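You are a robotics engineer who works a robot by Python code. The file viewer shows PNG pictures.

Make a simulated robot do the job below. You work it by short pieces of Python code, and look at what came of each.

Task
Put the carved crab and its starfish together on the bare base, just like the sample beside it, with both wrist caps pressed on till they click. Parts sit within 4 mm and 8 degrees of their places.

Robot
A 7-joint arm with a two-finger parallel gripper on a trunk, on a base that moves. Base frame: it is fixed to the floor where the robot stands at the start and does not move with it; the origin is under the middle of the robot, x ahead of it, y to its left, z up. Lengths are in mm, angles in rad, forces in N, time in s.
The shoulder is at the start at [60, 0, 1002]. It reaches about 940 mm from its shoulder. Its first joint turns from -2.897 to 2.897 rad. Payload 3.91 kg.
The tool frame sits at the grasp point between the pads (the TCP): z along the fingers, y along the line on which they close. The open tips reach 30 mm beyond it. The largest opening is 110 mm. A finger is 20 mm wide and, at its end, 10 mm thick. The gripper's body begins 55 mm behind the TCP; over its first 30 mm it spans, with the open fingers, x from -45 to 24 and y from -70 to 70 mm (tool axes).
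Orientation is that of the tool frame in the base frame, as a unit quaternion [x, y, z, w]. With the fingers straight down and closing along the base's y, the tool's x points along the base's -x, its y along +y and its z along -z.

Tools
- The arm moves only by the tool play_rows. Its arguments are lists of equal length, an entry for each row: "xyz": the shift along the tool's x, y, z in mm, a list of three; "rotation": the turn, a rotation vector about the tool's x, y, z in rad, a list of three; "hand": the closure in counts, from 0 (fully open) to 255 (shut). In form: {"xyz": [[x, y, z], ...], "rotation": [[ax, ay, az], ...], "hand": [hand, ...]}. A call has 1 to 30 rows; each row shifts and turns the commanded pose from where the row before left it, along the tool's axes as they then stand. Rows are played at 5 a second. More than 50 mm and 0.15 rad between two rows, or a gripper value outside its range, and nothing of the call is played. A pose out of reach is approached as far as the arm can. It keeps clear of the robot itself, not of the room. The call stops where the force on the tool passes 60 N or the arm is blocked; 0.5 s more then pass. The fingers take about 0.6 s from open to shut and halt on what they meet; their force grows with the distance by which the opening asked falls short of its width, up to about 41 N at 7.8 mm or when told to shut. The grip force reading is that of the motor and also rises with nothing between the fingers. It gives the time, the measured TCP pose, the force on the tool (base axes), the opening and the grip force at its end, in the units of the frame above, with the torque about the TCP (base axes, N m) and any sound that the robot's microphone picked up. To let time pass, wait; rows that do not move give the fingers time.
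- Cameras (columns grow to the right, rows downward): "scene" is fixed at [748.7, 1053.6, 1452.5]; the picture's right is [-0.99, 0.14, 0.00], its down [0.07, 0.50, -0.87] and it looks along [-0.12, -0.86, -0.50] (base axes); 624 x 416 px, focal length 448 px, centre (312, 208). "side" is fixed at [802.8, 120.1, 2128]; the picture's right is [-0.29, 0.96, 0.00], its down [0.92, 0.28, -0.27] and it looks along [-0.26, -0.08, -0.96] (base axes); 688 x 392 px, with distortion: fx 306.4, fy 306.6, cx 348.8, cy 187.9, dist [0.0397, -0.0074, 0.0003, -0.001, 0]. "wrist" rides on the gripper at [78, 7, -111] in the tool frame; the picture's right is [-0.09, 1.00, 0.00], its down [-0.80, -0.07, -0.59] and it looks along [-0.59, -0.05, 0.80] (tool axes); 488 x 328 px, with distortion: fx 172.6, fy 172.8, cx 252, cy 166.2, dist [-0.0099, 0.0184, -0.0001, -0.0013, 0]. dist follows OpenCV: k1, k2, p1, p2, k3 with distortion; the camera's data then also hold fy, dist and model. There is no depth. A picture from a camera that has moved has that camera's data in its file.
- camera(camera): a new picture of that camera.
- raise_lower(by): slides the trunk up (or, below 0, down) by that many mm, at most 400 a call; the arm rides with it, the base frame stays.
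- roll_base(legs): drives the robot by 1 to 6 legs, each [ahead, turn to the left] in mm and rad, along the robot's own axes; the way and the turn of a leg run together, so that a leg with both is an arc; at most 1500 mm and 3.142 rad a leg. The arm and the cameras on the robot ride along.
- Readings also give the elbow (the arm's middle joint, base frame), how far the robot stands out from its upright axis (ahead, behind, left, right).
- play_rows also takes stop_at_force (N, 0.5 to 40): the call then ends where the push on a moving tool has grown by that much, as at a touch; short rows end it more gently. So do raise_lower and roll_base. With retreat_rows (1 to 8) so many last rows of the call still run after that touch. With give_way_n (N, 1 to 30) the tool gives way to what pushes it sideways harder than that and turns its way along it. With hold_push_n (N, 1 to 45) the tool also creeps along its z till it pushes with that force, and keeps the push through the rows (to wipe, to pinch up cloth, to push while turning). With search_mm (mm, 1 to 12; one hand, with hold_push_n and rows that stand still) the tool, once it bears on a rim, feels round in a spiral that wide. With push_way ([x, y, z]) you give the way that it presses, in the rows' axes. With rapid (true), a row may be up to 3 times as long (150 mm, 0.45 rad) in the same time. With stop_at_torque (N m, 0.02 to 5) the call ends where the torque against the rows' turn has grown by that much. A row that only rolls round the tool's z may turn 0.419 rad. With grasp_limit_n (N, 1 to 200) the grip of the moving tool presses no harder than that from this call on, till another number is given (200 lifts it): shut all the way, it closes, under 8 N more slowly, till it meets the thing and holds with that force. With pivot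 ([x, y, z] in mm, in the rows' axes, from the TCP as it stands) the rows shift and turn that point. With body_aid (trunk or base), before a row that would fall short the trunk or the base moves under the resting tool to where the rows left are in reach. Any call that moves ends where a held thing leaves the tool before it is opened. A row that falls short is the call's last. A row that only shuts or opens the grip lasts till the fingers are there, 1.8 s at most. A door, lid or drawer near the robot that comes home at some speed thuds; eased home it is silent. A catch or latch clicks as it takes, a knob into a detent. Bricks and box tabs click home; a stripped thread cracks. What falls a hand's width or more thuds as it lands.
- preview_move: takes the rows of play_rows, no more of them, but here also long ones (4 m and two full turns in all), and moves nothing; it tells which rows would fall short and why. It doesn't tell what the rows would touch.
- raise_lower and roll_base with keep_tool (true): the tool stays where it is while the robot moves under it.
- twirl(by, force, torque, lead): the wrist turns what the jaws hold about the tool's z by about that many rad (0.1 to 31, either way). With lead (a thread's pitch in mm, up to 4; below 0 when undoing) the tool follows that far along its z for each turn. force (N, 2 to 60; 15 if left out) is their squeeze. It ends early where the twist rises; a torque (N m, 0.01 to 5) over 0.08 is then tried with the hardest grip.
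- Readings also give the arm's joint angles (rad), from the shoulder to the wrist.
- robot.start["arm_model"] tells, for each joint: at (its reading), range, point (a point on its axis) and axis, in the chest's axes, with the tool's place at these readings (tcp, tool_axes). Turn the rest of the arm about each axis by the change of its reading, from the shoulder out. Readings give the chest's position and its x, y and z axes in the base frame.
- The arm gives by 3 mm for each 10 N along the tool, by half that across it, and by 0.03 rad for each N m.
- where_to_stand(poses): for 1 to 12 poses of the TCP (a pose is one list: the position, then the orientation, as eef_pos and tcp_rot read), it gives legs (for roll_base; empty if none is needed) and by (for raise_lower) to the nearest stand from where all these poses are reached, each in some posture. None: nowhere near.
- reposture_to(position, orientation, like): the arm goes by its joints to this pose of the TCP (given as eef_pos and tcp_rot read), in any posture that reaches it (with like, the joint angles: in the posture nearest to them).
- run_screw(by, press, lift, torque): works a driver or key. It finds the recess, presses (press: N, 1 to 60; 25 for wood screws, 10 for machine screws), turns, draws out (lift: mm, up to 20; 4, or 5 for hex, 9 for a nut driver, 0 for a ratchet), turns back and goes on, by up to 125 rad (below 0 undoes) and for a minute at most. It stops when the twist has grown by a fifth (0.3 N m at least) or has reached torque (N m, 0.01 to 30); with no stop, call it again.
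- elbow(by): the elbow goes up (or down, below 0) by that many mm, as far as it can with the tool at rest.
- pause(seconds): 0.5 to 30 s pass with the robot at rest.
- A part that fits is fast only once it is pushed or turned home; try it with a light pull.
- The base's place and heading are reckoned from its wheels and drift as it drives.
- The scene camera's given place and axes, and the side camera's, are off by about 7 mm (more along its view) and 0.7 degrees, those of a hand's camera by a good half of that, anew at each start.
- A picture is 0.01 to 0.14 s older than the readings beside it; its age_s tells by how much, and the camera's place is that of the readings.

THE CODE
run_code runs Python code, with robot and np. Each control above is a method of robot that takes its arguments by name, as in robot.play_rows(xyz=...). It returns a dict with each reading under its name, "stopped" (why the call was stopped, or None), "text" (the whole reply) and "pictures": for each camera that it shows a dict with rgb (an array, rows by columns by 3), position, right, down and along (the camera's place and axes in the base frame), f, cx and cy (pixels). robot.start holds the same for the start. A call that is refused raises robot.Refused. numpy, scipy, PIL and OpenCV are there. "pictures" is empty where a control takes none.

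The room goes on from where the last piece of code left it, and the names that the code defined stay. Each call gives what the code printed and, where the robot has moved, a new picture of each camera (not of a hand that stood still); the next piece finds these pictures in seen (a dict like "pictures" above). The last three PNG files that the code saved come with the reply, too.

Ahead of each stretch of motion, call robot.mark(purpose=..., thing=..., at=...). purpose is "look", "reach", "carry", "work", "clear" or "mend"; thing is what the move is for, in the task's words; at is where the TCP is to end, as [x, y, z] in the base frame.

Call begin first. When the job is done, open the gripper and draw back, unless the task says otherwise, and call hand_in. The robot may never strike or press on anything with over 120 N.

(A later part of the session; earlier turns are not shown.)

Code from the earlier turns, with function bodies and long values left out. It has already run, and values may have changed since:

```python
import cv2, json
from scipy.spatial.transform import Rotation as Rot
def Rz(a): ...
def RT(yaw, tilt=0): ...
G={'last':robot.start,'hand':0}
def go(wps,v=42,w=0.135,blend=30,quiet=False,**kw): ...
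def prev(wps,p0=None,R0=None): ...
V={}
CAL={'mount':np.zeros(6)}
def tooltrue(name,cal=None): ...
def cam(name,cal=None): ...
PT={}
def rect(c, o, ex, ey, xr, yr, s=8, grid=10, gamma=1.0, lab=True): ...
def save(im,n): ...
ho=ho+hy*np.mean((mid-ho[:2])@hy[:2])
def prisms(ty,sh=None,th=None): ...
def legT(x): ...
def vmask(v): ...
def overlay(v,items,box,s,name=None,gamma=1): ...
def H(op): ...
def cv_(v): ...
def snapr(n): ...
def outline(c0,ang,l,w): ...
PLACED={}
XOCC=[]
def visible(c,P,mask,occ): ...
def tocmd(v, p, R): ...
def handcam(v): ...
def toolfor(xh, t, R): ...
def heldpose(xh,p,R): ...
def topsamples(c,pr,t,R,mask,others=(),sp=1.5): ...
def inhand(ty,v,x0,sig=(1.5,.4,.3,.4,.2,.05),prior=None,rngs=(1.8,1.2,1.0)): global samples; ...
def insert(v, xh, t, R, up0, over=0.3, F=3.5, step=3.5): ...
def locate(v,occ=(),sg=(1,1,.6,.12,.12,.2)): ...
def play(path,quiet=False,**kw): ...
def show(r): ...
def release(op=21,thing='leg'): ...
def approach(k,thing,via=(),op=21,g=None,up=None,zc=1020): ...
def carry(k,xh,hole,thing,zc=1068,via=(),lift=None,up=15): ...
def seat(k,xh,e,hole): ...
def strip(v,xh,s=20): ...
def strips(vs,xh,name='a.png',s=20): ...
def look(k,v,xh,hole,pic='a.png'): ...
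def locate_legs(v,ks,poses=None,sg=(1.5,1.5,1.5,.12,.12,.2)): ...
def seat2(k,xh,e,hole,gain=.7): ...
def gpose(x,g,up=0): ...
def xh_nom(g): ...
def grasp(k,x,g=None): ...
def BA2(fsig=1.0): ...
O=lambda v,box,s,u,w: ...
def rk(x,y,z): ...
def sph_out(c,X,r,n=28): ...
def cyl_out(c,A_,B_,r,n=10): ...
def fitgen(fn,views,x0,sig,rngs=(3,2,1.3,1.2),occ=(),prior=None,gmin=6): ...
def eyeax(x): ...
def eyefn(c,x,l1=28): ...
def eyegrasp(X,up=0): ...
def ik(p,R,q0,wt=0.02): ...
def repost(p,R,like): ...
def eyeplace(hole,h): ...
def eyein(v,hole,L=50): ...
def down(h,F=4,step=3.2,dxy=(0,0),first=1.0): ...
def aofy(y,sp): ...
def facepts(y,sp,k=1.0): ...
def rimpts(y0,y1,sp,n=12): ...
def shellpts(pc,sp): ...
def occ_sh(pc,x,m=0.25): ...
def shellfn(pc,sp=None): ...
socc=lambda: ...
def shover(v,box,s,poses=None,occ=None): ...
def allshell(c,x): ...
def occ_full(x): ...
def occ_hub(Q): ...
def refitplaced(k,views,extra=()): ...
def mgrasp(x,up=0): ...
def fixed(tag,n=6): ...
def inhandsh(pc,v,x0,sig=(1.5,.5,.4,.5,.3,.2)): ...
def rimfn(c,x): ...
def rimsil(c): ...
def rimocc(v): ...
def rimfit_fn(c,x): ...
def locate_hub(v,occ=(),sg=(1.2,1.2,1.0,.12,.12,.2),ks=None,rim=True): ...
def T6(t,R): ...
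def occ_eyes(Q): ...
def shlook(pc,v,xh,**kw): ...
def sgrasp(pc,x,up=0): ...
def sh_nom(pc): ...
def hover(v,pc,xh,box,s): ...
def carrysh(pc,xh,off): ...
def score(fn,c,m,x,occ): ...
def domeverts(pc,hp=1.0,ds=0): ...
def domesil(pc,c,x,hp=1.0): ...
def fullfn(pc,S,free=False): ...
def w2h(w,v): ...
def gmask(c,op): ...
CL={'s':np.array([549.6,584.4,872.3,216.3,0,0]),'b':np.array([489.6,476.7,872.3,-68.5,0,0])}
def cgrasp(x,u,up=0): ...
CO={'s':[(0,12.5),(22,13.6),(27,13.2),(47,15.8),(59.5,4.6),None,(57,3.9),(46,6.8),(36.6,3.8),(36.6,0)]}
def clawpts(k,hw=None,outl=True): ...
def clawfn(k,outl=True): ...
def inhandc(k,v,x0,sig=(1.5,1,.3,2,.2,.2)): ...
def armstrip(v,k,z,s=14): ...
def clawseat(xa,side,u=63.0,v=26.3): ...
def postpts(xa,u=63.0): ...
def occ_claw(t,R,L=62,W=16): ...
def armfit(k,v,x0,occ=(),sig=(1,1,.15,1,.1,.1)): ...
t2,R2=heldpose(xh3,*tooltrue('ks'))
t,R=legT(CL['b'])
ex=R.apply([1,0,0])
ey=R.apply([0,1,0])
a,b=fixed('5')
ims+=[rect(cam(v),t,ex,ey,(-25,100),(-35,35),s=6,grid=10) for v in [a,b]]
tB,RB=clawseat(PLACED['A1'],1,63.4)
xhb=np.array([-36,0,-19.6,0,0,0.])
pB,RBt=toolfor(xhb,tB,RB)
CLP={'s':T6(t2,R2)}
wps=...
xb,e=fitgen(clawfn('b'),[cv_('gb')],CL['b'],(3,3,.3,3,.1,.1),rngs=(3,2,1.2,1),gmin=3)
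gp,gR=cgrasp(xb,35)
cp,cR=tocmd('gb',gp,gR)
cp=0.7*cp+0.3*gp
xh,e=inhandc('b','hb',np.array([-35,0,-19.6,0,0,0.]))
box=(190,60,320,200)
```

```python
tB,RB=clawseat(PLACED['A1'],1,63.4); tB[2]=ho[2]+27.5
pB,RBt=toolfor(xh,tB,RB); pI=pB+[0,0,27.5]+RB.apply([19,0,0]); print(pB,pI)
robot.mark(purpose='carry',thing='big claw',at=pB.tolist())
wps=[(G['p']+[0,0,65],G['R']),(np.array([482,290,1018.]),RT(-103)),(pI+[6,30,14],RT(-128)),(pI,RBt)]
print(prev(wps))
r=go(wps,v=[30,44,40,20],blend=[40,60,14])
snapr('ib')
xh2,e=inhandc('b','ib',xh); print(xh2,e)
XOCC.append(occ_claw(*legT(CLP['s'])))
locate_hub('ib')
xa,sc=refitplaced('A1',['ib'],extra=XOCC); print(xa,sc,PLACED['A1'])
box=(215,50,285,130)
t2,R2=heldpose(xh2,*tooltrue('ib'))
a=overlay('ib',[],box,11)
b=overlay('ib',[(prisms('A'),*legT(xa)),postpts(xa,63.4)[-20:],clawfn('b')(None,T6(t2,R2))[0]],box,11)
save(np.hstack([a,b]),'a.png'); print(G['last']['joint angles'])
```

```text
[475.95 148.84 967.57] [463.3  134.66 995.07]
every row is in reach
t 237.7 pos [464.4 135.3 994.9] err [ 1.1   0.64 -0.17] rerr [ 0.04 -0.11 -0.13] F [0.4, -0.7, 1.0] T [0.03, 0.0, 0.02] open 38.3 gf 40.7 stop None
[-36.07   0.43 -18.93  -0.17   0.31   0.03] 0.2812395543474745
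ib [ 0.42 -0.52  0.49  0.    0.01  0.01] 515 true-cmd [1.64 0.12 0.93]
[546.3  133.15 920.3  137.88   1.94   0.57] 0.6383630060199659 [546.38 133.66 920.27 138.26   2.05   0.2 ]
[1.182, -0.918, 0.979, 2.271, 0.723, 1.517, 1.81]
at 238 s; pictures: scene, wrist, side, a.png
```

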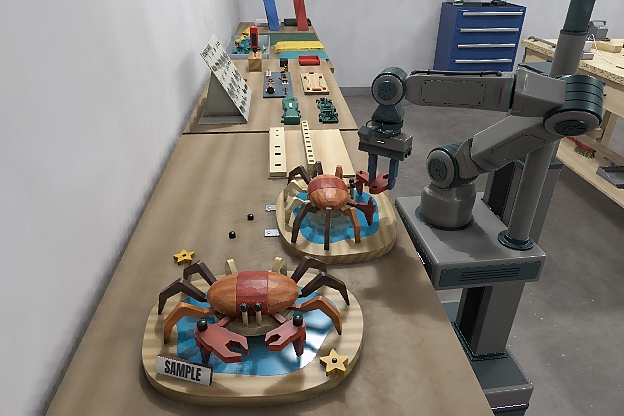

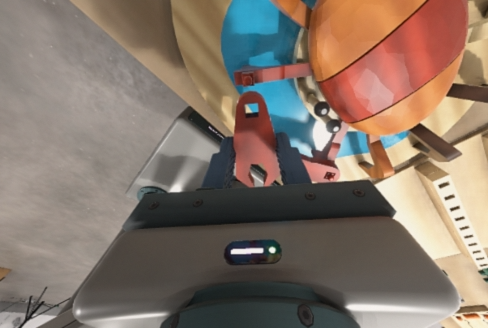

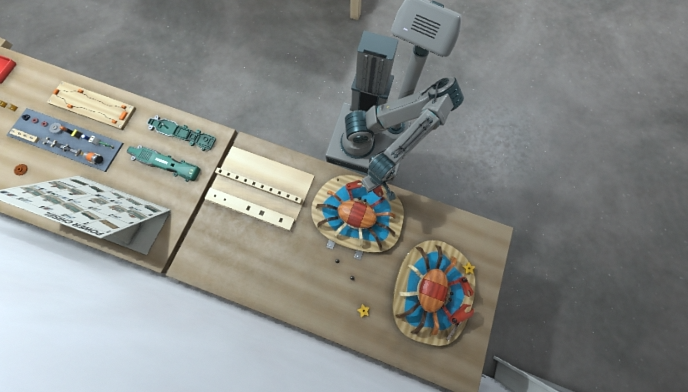

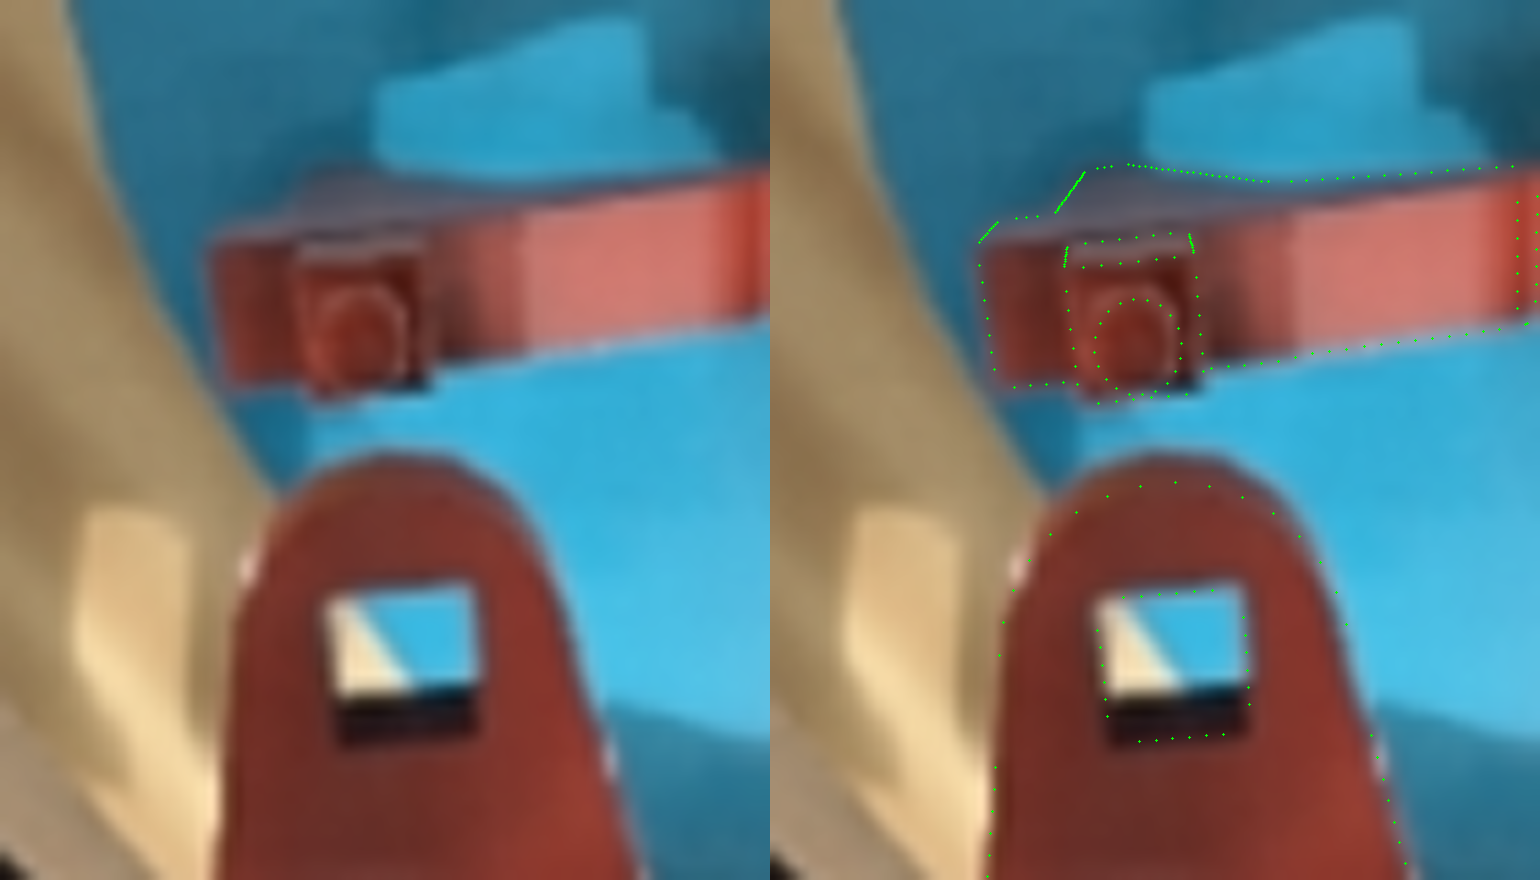

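```python
xh=0.5*(xh+xh2)
ta,Ra=legT(xa); pc=ta+Ra.apply([63.7,0,25]); print(pc,'pad z',(ta+Ra.apply([63.4,0,14]))[2])
tB=np.r_[pc[:2],ho[2]+27.5]; RB=Rz(xa[3]+90)
cp,cR=tocmd('ib',*toolfor(xh,tB+[0,0,25.5],RB)); cp=cp+RB.apply([0.6,0,0]); print(cp,G['p'])
r=go([(cp,cR)],v=12)
snapr('jb'); CAL['jb']=CAL['ib'].copy(); locate_hub('jb')
xh3,e=inhandc('b','jb',xh); print(xh3,e)
t2,R2=heldpose(xh3,*tooltrue('jb')); print(t2-tB,T6(t2,R2))
xa3,sc=armfit('A1','jb',xa,[occ_claw(t2,R2,86,16)]); print(xa3,sc)
t3,R3=legT(xa3); pc3=t3+R3.apply([63.7,0,25]); print(pc3, 'claw hole',t2, 'off',t2-pc3)
box=(215,65,285,140)
a=overlay('jb',[],box,11)
b=overlay('jb',[(prisms('A'),*legT(xa3)),postpts(xa3,63.7)[-20:],clawfn('b')(None,T6(t2,R2))[0]],box,11)
save(np.hstack([a,b]),'a.png')
```

```text
[499.87 175.47 947.44] pad z 936.4414796085755
[473.53 148.45 991.81] [463.3  134.66 995.07]
t 238.6 pos [475.5 148.5 993.3] err [1.97 0.05 1.49] rerr [-0.09 -0.2   0.03] F [-0.3, -0.3, -1.4] T [0.03, 0.0, -0.05] open 38.3 gf 40.7 stop None
jb [ 0.42 -0.66  0.35 -0.02 -0.03  0.04] 526 true-cmd [ 1.83 -0.04  1.28]
[-35.78   0.42 -19.02  -0.16   0.23  -0.03] 0.18923742843581387
[-0.2  -0.75 26.  ] [ 499.67  174.72  974.16 -132.16    0.08    0.09]
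[546.08 133.11 920.31 137.78   1.95   0.57] 0.6591754869882188
[499.74 175.51 947.47] claw hole [499.67 174.72 974.16] off [-0.06 -0.79 26.7 ]
at 239 s; pictures: scene, wrist, side, a.png
```

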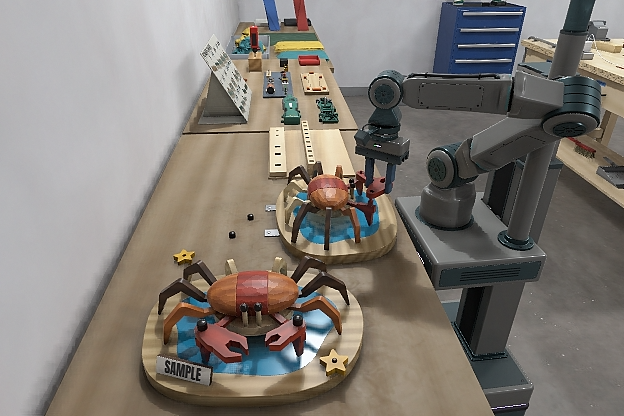

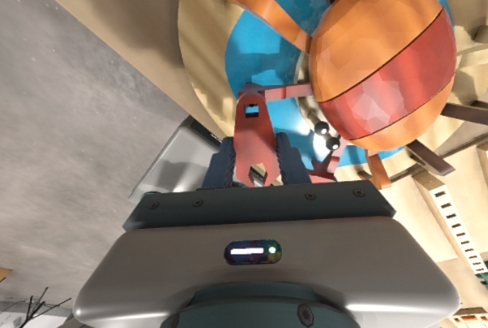

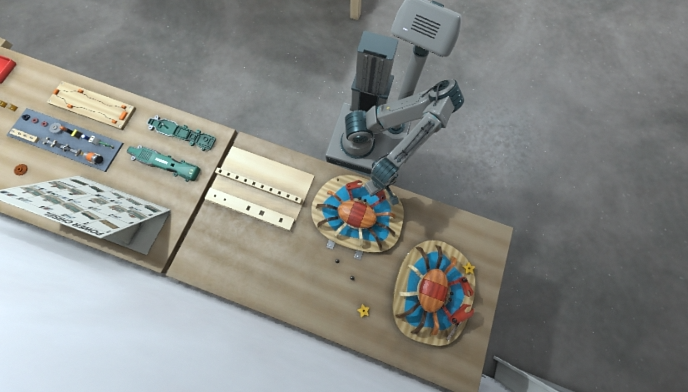

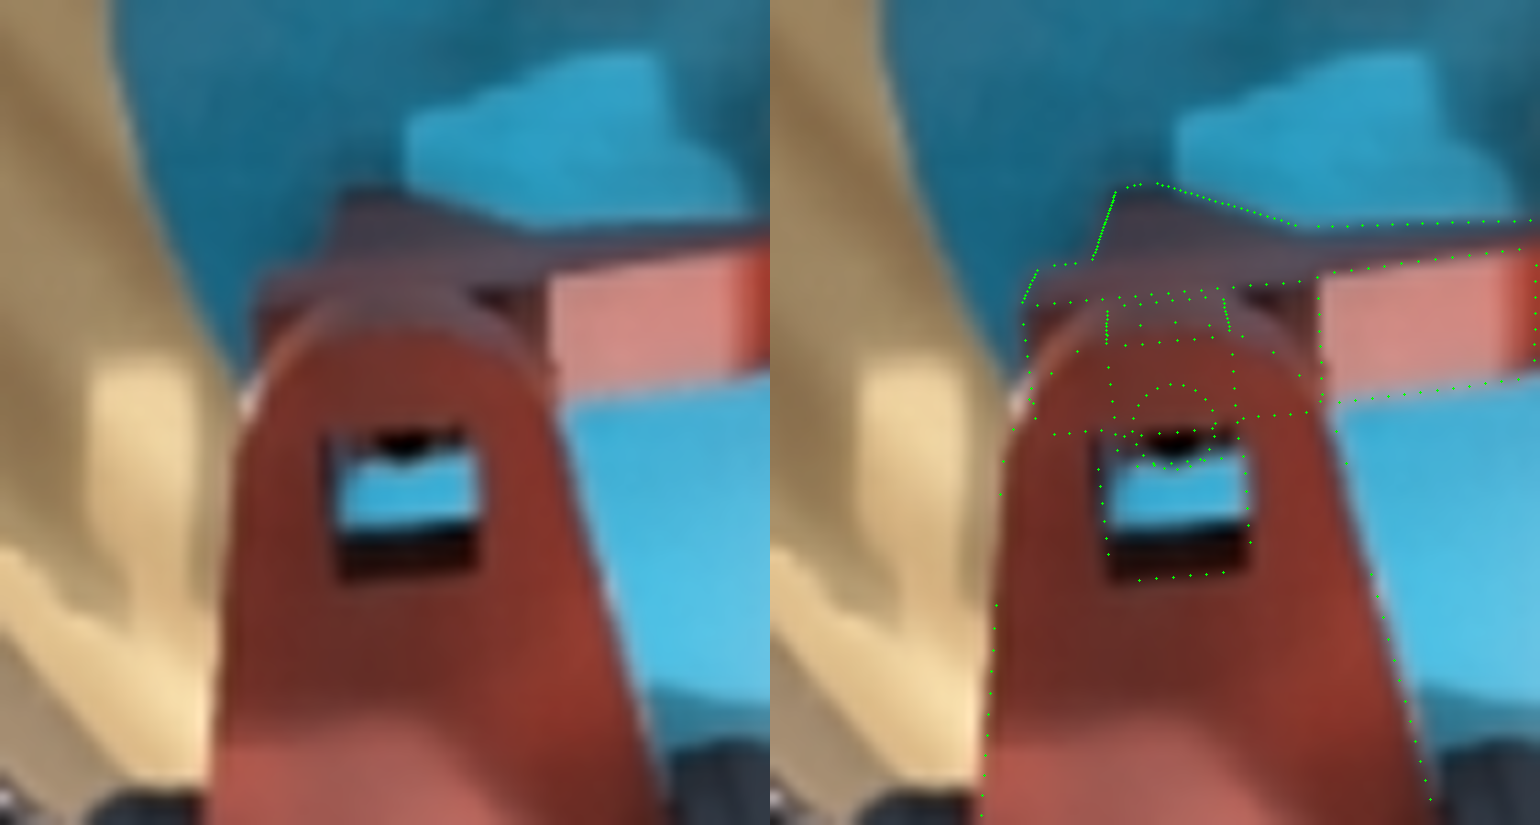

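```python
r=down(26.0,F=4,step=3.0,dxy=(0.3,0.6),first=1.5)
snapr('kb'); CAL['kb']=CAL['jb'].copy(); locate_hub('kb')
xh3,e=inhandc('b','kb',xh); print(xh3,e)
t2,R2=heldpose(xh3,*tooltrue('kb')); print(t2-tB,T6(t2,R2),G['p'])
box=(205,70,300,165)
a=overlay('kb',[],box,8)
b=overlay('kb',[(prisms('A'),*legT(xa)),clawfn('b')(None,T6(t2,R2))[0]],box,8)
save(np.hstack([a,b]),'a.png')
```

```text
t 241.3 pos [474.7 149.9 969.6] err [0.87 0.85 0.  ] rerr [ 0.01 -0.41 -0.08] F [0.3, -0.2, 1.4] T [0.06, -0.04, 0.01] open 38.3 gf 41.3 stop stopped in row 10: the force on the tool changed by as much as was asked; the commanded po
kb [ 0.7  -0.71  0.33 -0.09  0.    0.04] 411 true-cmd [ 1.53 -0.05  0.53]
[-36.31   0.34 -19.13   0.05   0.25   0.01] 0.2534166772463093
[0.16 0.26 2.97] [ 500.03  175.73  951.13 -132.03    0.05    0.2 ] [473.83 149.05 969.6 ]
at 241 s; pictures: scene, wrist, side, a.png
```

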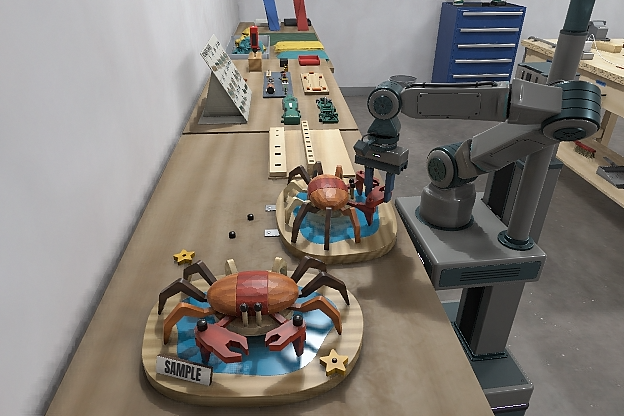

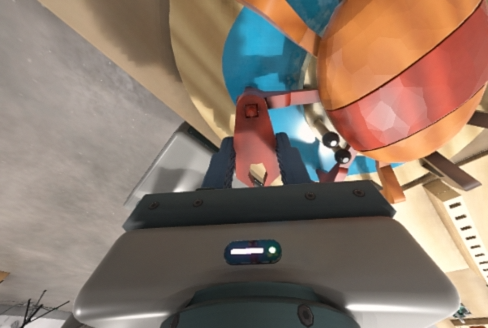

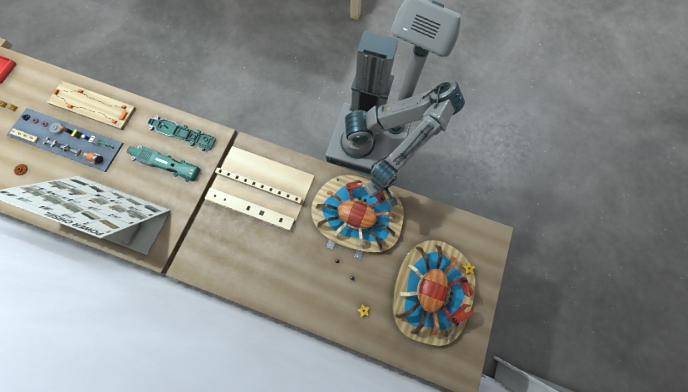

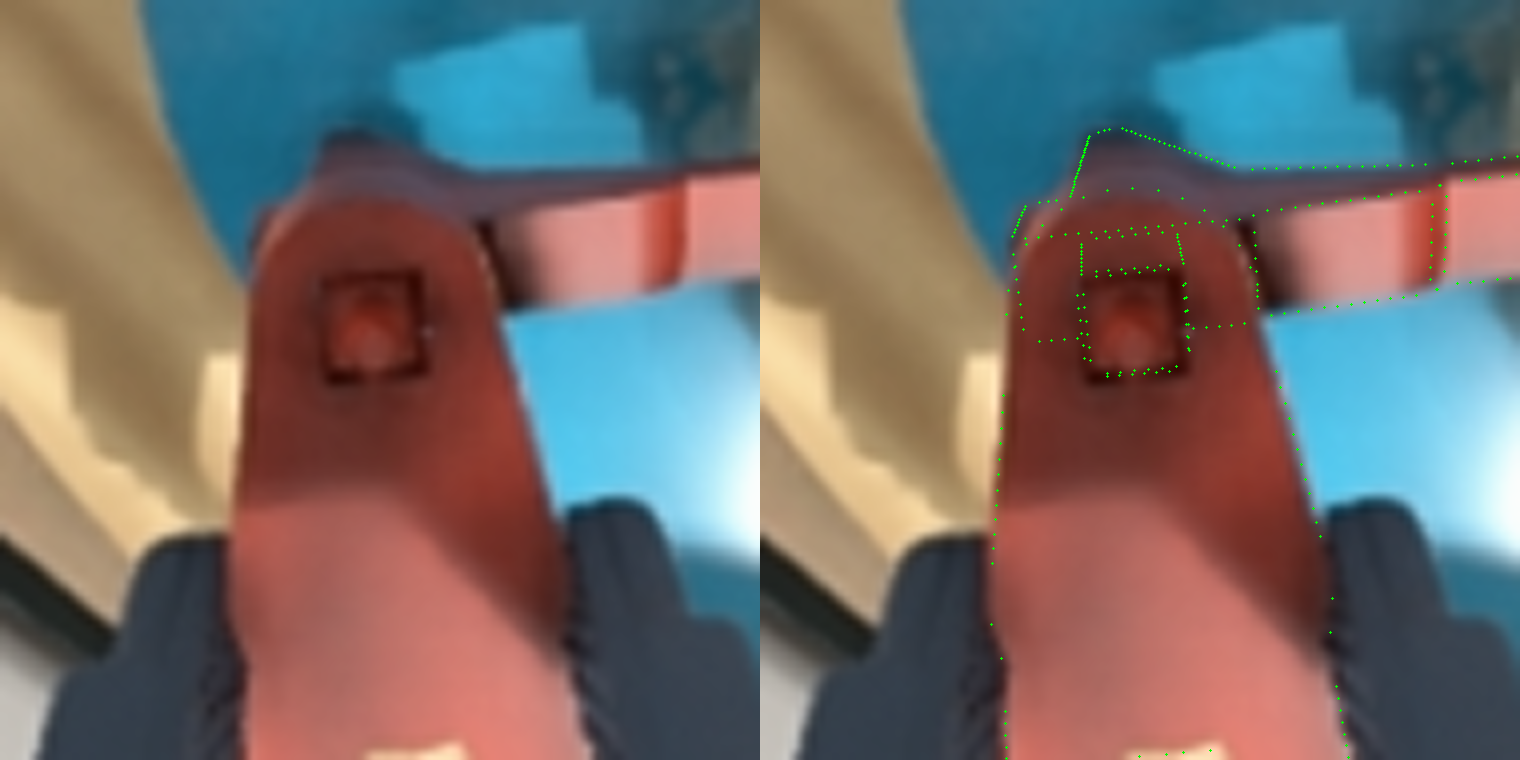

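```python
robot.mark(purpose='work',thing='big claw',at=(G['p']-[0,0,2]).tolist())
r=down(4.0,F=7,step=1.0,first=1.0)
print(r['text'][:600])
snapr('lb'); CAL['lb']=CAL['kb'].copy(); locate_hub('lb')
xh3,e=inhandc('b','lb',xh3); print(xh3,e)
t2,R2=heldpose(xh3,*tooltrue('lb')); print(t2-tB,T6(t2,R2),G['p'])
save(np.hstack([overlay('kb',[],box,8),overlay('lb',[],box,8)]),'a.png')
```

```text
t 243.0 pos [475.  149.5 968.9] err [1.17 0.45 0.  ] rerr [ 0.1  -0.62 -0.08] F [0.1, -0.1, 0.3] T [0.01, 0.0, 0.02] open 38.3 gf 41.1 stop stopped in row 4: the force on the tool changed by as much as was asked; the commanded pos
clock: 243.0
eef_pos: [475.0, 149.5, 968.9]
tcp_rot: [0.914, 0.406, 0.005, 0.0]
ft_force: [0.1, -0.1, 0.3]
ft_torque: [0.01, 0.0, 0.02]
opening: 38.3
gripper_force: 41.1
joint angles: [1.208, -0.935, 1.07, 2.292, 0.799, 1.463, 1.817]
elbow: [148.1, 290.2, 1183.0]
joints allow a turn about the tool's z of: [1.571, -0.524]
trunk travel left (down, up): [-388.0, 222.0]
robot x, y, heading: [164.4, -1.1, -0.004]
stands out: [393.0, 250.0, 372.0, 258.0]
chest position: [163.6, -0.2, 943.3]
chest axes: [[1.0, -0.0018, 0.0], [0.0018, 1.0, -0.0002], [0.0, 0.0002, 1.0]]
stopped in row 4: the force on t
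lb [ 0.23 -0.18 -0.07 -0.06  0.01  0.11] 407 true-cmd [1.33 0.11 0.07]
[-35.97   0.37 -19.35  -0.06   0.03   0.01] 0.22693370269240798
[-0.19  0.26  1.79] [ 499.68  175.74  949.95 -132.05   -0.5     0.24] [473.83 149.05 968.9 ]
at 243 s; pictures: scene, wrist, side, a.png
```

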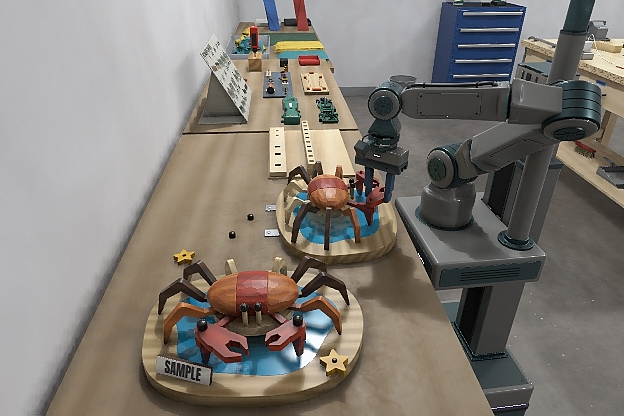

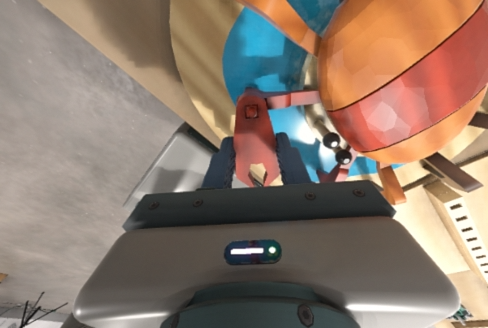

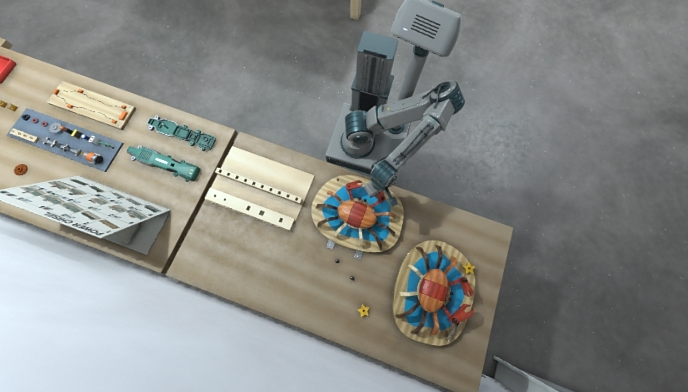

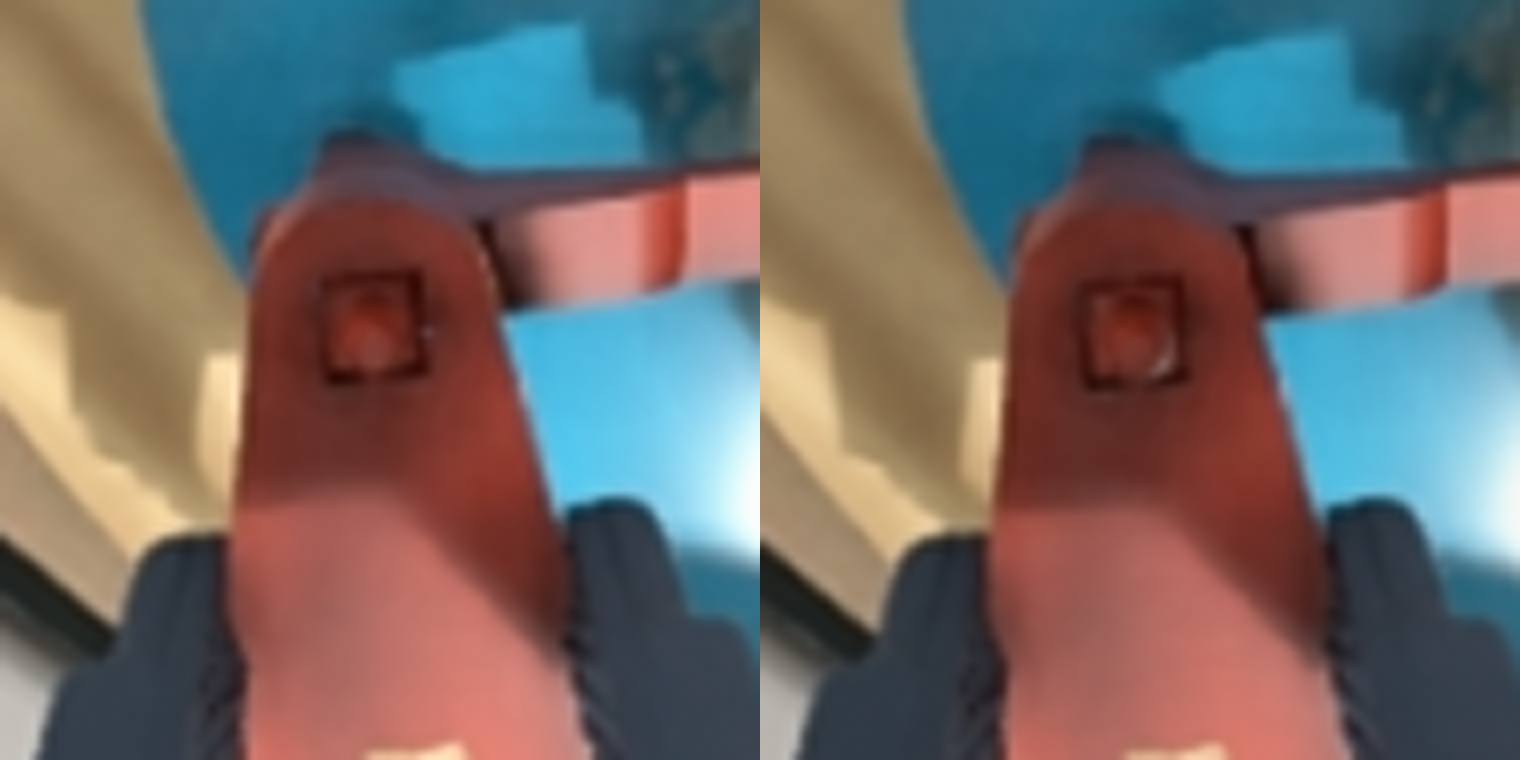

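```python
CLP['b']=T6(t2,R2)
def patch(v,X,half=14,S=200):
    c=cam(v); d=X-c['position']; D=np.linalg.norm(d); d/=D
    ex=np.cross(d,[0,0,1.]); ex/=np.linalg.norm(ex); ey=np.cross(ex,d)
    im=rect(c,X,ex,ey,(-half,half),(-half,half),s=S/(2*half),grid=0)[:S,:S].copy()
    cv2.putText(im,'%s %d %d'%(v,D,np.degrees(np.arccos(-d[2]))),(2,12),0,.42,(0,255,0),1); return im
def goodviews(X,maxd=420):
    out=[]
    for v in V:
        if 'tp' not in V[v]: continue
        c=cam(v); 
        if visible(c,X[None],vmask(v),[])[0] and np.linalg.norm(X-c['position'])<maxd: out.append((np.linalg.norm(X-c['position']),v))
    return [v for d,v in sorted(out)]
rows=[]
for k in ['cap1','cap2']:
    vs=goodviews(PT[k])[:12]+['scene5','side5']; print(k,vs)
    ims=[patch(v,PT[k]) for v in vs]; ims+=[ims[0]*0]*(14-len(ims))
    rows+= [np.hstack(ims[:7]),np.hstack(ims[7:])]
rows.append(np.hstack([patch(v,PT[k]) for k in ['scapL','scapR'] for v in ['scene5','side5','scene4']]+[ims[0]*0]))
save(np.vstack(rows),'a.png')
```

```text
cap1 ['kP1', 'kP2', 'lD2', 'kD2', 'iP1', 'kL', 'kD1', 'iP2', 'kD3', 'jD2', 'iD2', 'kR', 'scene5', 'side5']
cap2 ['kP1', 'kD3', 'iP1', 'lD2', 'kD2', 'kD4', 'jD3', 'iD3', 'jD2', 'iD2', 'iD4', 'kR', 'scene5', 'side5']
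at 243 s; pictures: a.png
```

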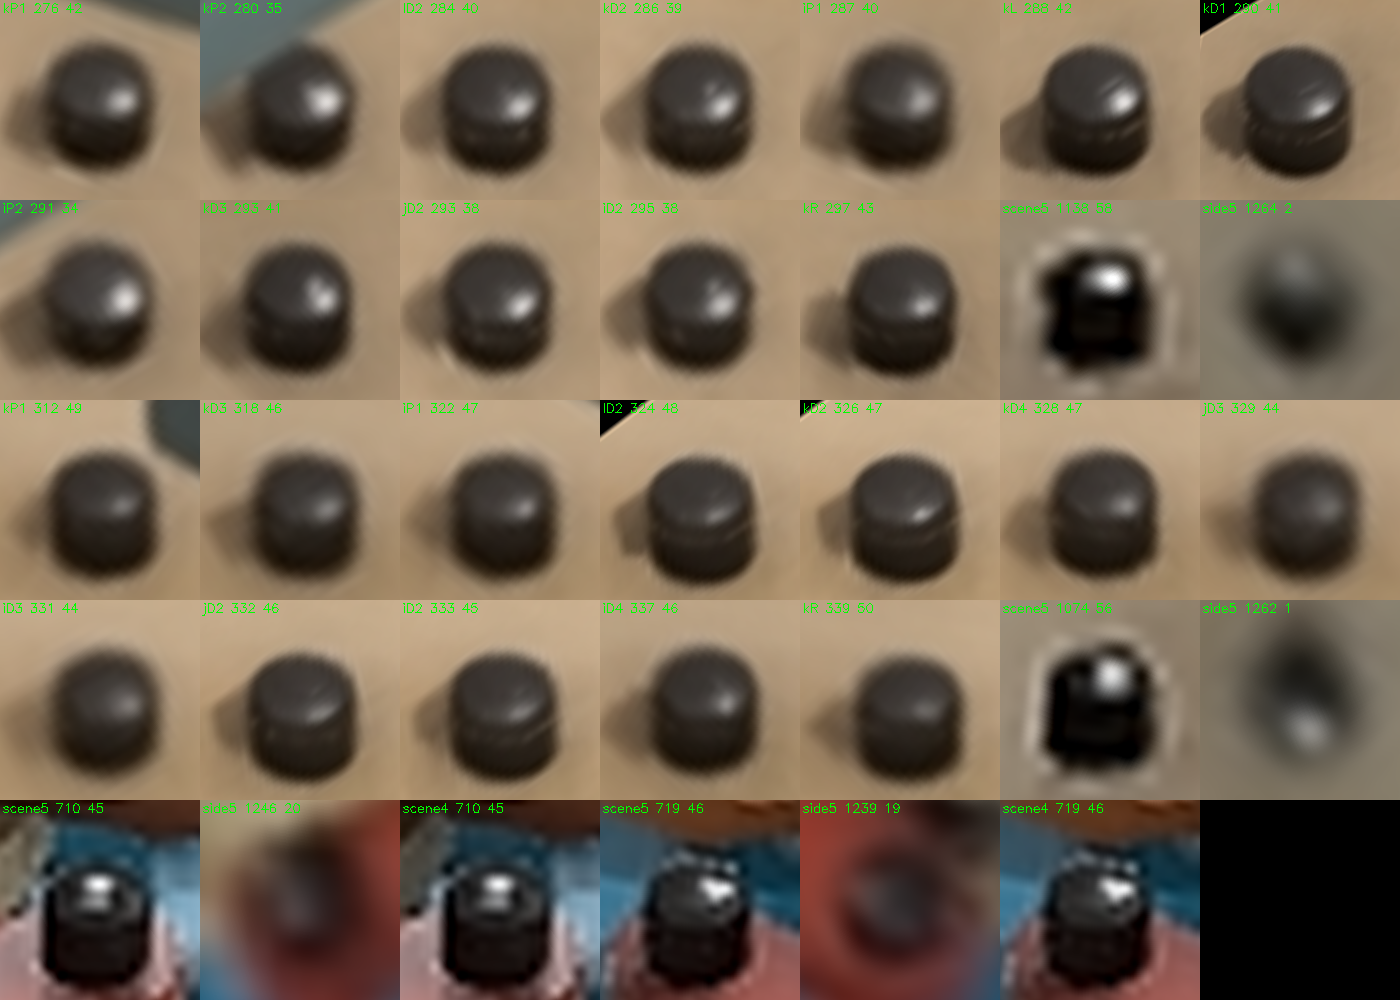

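```python
from scipy.spatial import ConvexHull
def revsil(c,t,R,prof,n=40,na=72):
    # silhouette points (3D) of a convex solid of revolution, prof=[(r,z)..]
    a=np.linspace(0,2*np.pi,na,endpoint=False)
    Q=np.vstack([np.c_[r*np.cos(a),r*np.sin(a),z+0*a] for r,z in prof]); Q=R.apply(Q)+t
    cen=Q.mean(0); d=cen-c['position']; D=np.linalg.norm(d); d/=D
    ex=np.cross(d,R.apply([0,0,1.])); ex/=np.linalg.norm(ex); ey=np.cross(ex,d)
    W=Q-c['position']; q=np.c_[W@ex,W@ey]/(W@d)[:,None]*D
    h=q[ConvexHull(q).vertices]; h=np.vstack([h,h[:1]])
    ang=np.arctan2(h[:-1,1],h[:-1,0]); rad=np.hypot(*h[:-1].T)
    # dense polygon, radius by angle
    f=np.linspace(0,1,12,endpoint=False)[:,None,None]; dn=(h[:-1][None]*(1-f)+h[1:][None]*f).reshape(-1,2)
    ang=np.arctan2(dn[:,1],dn[:,0]); o=np.argsort(ang); rad=np.hypot(*dn.T)
    th=np.linspace(-np.pi,np.pi,n,endpoint=False)+.01
    g=lambda th:(lambda r:cen+(r*np.cos(th))[:,None]*ex+(r*np.sin(th))[:,None]*ey)(np.interp(th,ang[o],rad[o],period=2*np.pi))
    P=g(th); T=g(th+.05)-g(th-.05); return P,T/np.linalg.norm(T,axis=1)[:,None]
def capprof(r,h1,h2): return [(r,0)]+[(r*np.cos(a),h1+h2*np.sin(a)) for a in np.radians([0,25,50,70,85])]
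CAPS={}
for k in ['cap1','cap2']:
    vs=[v for v in goodviews(PT[k],520) if v not in('kP2','iP2')]
    fn=lambda c,x:revsil(c,x[:3],Rz(0),capprof(*x[3:6]),24,36)
    x,e=fitgen(fn,[cv_(v) for v in vs],np.r_[PT[k][:2],860,7.5,10,3],(3,3,.5,1,2,2),rngs=(1.5,1.2),gmin=8); print(k,len(vs),x,e); CAPS[k]=x
```

```text
cap1 26 [778.09  73.13 858.18   7.57   9.79   3.51] 0.18171676982398452
cap2 15 [822.48 148.5  858.47   7.52  10.18   2.18] 0.22607865894046178
at 243 s; pictures: none, as the robot has not moved
```

```python
YC=-30
gp=np.r_[CAPS['cap2'][:2],891.5]
wps=[(G['p']+[0,0,52],G['R'],H(50)),(np.array([640,150,1030.]),RT(-80),H(40)),(np.array([805,149,985.]),RT(-38),H(30)),(gp+[0,0,32],RT(YC),H(30))]
print(prev(wps+[(gp,RT(YC))]))
release(50,'big claw')
snapr('mb')
robot.mark(purpose='reach',thing='wrist cap',at=gp.tolist())
r=go(wps,v=[28,44,44,28],w=0.145,blend=[20,70,35])
snapr('gc2')
fn=lambda c,x:revsil(c,x[:3],Rz(0),capprof(*x[3:6]))
x,e=fitgen(fn,[cv_('gc2')],np.r_[CAPS['cap2'][:2],859.5,7.55,10,3],(3,3,.5,.3,.3,.5),rngs=(3,1.5,1.2),gmin=8); print(x,e)
box=(215,80,295,160)
save(np.hstack([overlay('gc2',[],box,9),overlay('gc2',[fn(cam('gc2'),x)[0]],box,9)]),'a.png')
```

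```text
every row is in reach
t 247.5 pos [823.9 148.2 922. ] err [ 1.42 -0.3  -1.5 ] rerr [0.03 0.11 0.23] F [-0.5, -0.4, -0.2] T [0.01, -0.04, -0.02] open 29.0 gf 0.1 stop None
[821.82 149.17 859.49   7.5   10.02   3.  ] 0.11871021951665232
at 248 s; pictures: scene, wrist, side, a.png
```

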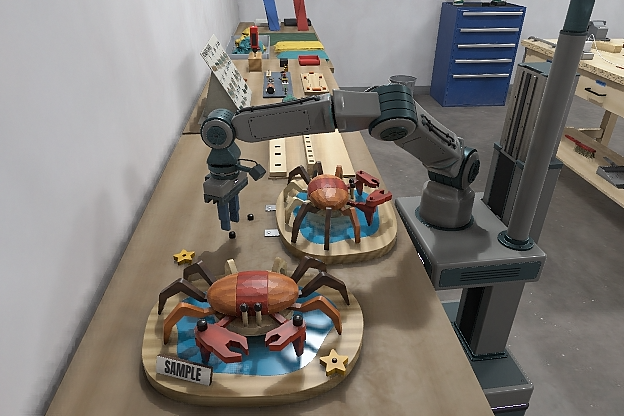

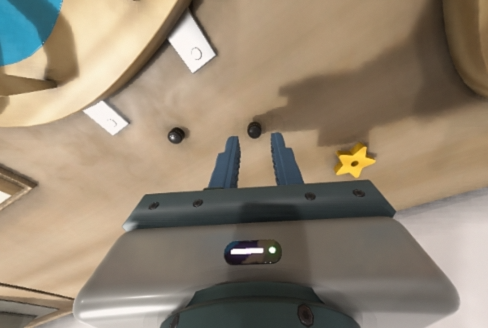

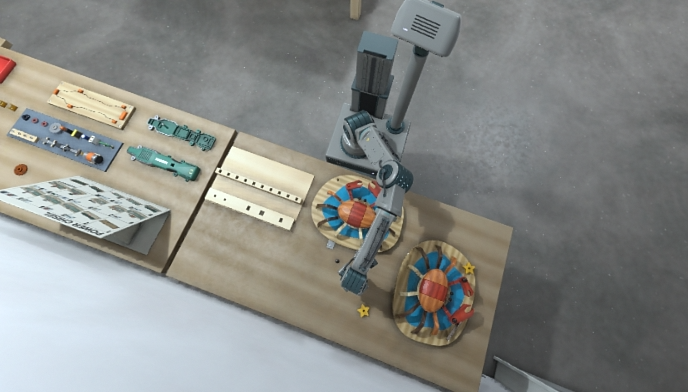

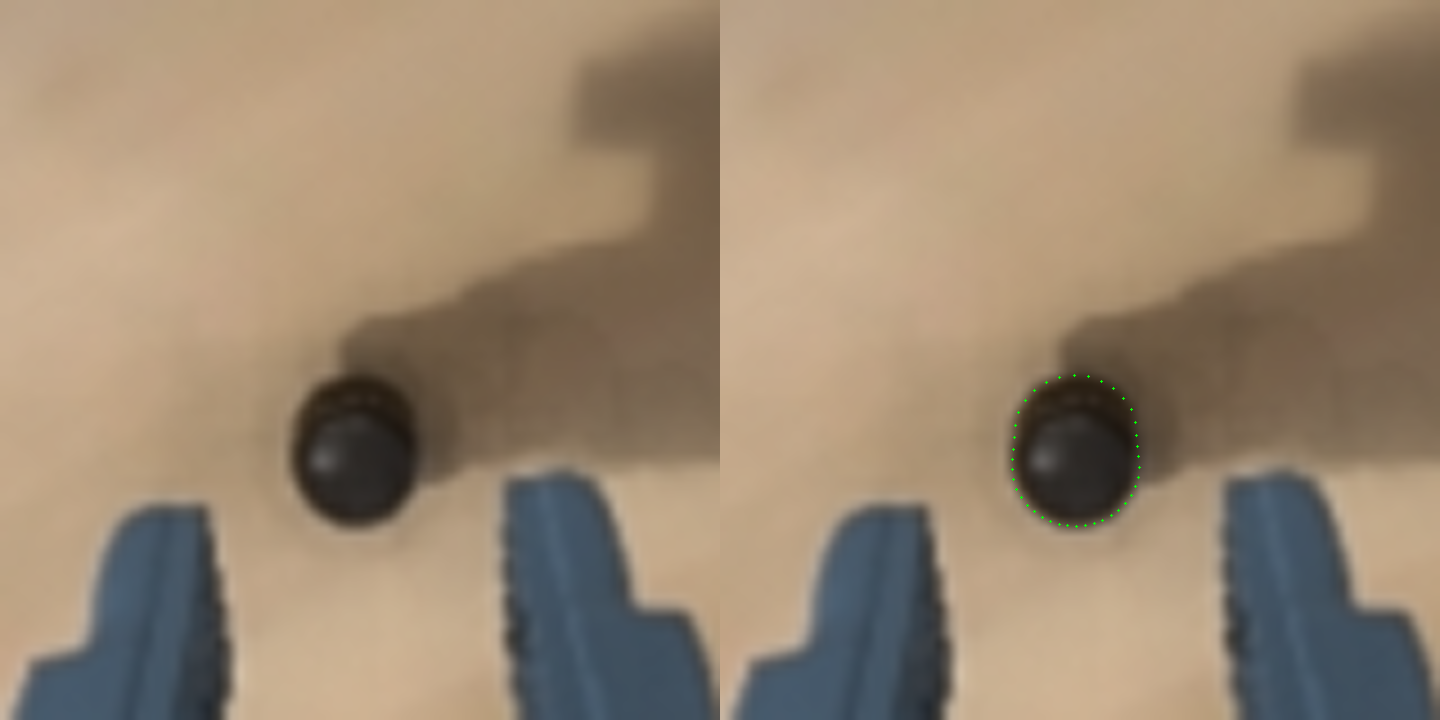

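```python
print(tooltrue('gc2')[0]-V['gc2']['cp'])
gp=np.r_[x[:2],891.3]; cp,cR=tocmd('gc2',gp,RT(YC)); cp=0.7*cp+0.3*gp; print(cp)
r=go([(cp,RT(YC),H(25))],v=14,quiet=False)
snapr('pc2')
r=play([(G['p'],G['R'],255)])
snapr('hc2')
def capfn(c,x): return revsil(c,x[:3],Rot.from_euler('y',x[3],degrees=True),capprof(7.5,10,3))
def inhandcap(v,x0,sig=(2,.5,.5,.5)):
    return fitgen(capfn,[(handcam(v),vmask(v))],x0,sig,rngs=(2,1.3,1),gmin=4)
xc,e=inhandcap('hc2',[0,0,-31.8,0]); print(xc,e)
box=(225,110,285,170)
save(np.hstack([overlay('pc2',[],box,8),overlay('hc2',[],box,8,gamma=.7),overlay(handcam('hc2'),[capfn(handcam('hc2'),xc)[0]],box,8,gamma=.7)]),'a.png')
```

```text
[ 1.12 -0.05 -0.6 ]
[821.04 149.2  891.72]
t 248.8 pos [821.1 149.4 890.9] err [ 0.06  0.2  -0.82] rerr [0.03 0.11 0.23] F [-0.5, 0.2, 0.5] T [0.02, -0.01, -0.03] open 24.8 gf 0.1 stop None
t 249.3 pos [821.4 149.7 890.8] err [ 0.36  0.5  -0.92] rerr [0.03 0.11 0.23] F [-0.3, -0.4, 0.0] T [0.03, 0.01, 0.0] open 14.7 gf 40.4 stop None
    ['mean force: [0.16, 0.44, -0.48]']
[  0.32   0.12 -31.68   0.04] 0.11608344371854952
at 249 s; pictures: scene, wrist, side, a.png
```

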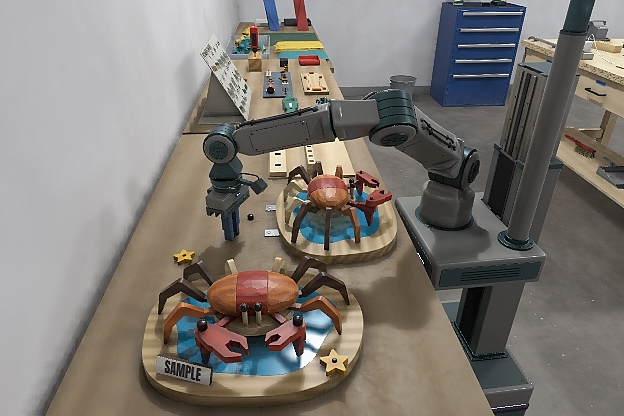

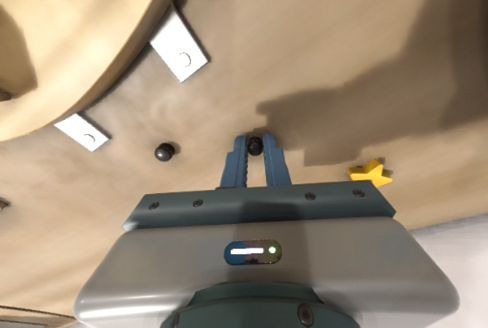

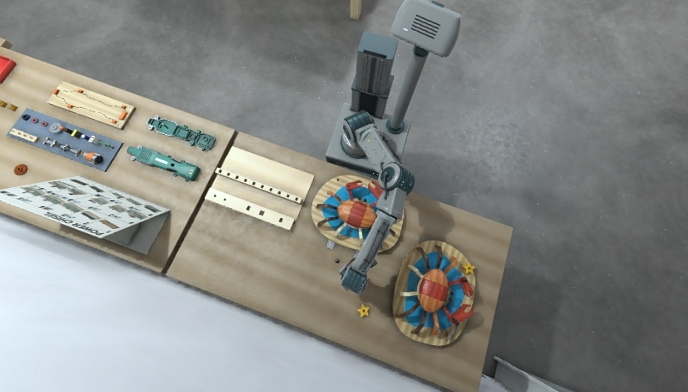

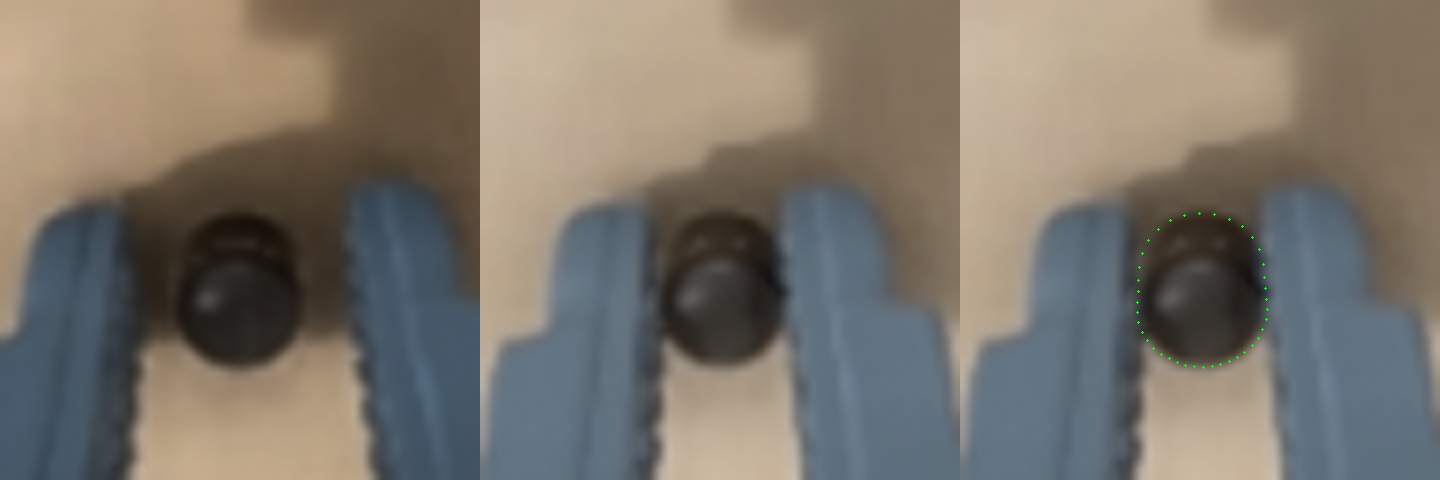

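```python
XOCC.append(occ_claw(*legT(CLP['b']),L=86,W=22))
pinR=np.array([499.75,175.65,957.0])
robot.mark(purpose='carry',thing='wrist cap',at=[499.8,175.6,981.5])
pI=np.r_[pinR[:2],1009.5]
wps=[(G['p']+[-5,0,95],G['R']),(np.array([700,165,1028.]),G['R']),(np.array([520,175,1024.]),G['R']),(pI,G['R'])]
print(prev(wps+[(pI-[0,0,32],G['R'])]))
r=go(wps,v=[36,44,44,20],blend=[55,50,18])
snapr('ic2'); locate_hub('ic2')
xc2,e=inhandcap('ic2',xc); print(xc2,e)
xk,e=fitgen(clawfn('b'),[cv_('ic2')],CLP['b'],(1,1,.5,1.5,1.5,1),rngs=(2,1.2,1),gmin=3); print(xk,e,CLP['b'])
box=(225,100,285,165)
save(np.hstack([overlay('ic2',[],box,12,gamma=.8),overlay('ic2',[clawfn('b')(None,xk)[0],outline(np.r_[xk[:2],957],0,6.5,0)[0]],box,12,gamma=.8)]),'a.png')
```

```text
every row is in reach
t 252.9 pos [ 498.6  176.2 1009.7] err [-1.15  0.55  0.2 ] rerr [0.03 0.11 0.23] F [0.3, 0.5, 0.5] T [0.01, 0.0, -0.02] open 14.7 gf 41.0 stop None
ic2 [ 1.81 -0.48  0.92 -0.16  0.03  0.01] 388 true-cmd [1.56 0.48 0.96]
[  0.26   0.15 -31.62   0.07] 0.068544500333126
[ 499.52  174.91  950.73 -134.54   -2.48   -2.56] 0.17726291514624182 [ 499.68  175.74  949.95 -132.05   -0.5     0.24]
at 253 s; pictures: scene, wrist, side, a.png
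```

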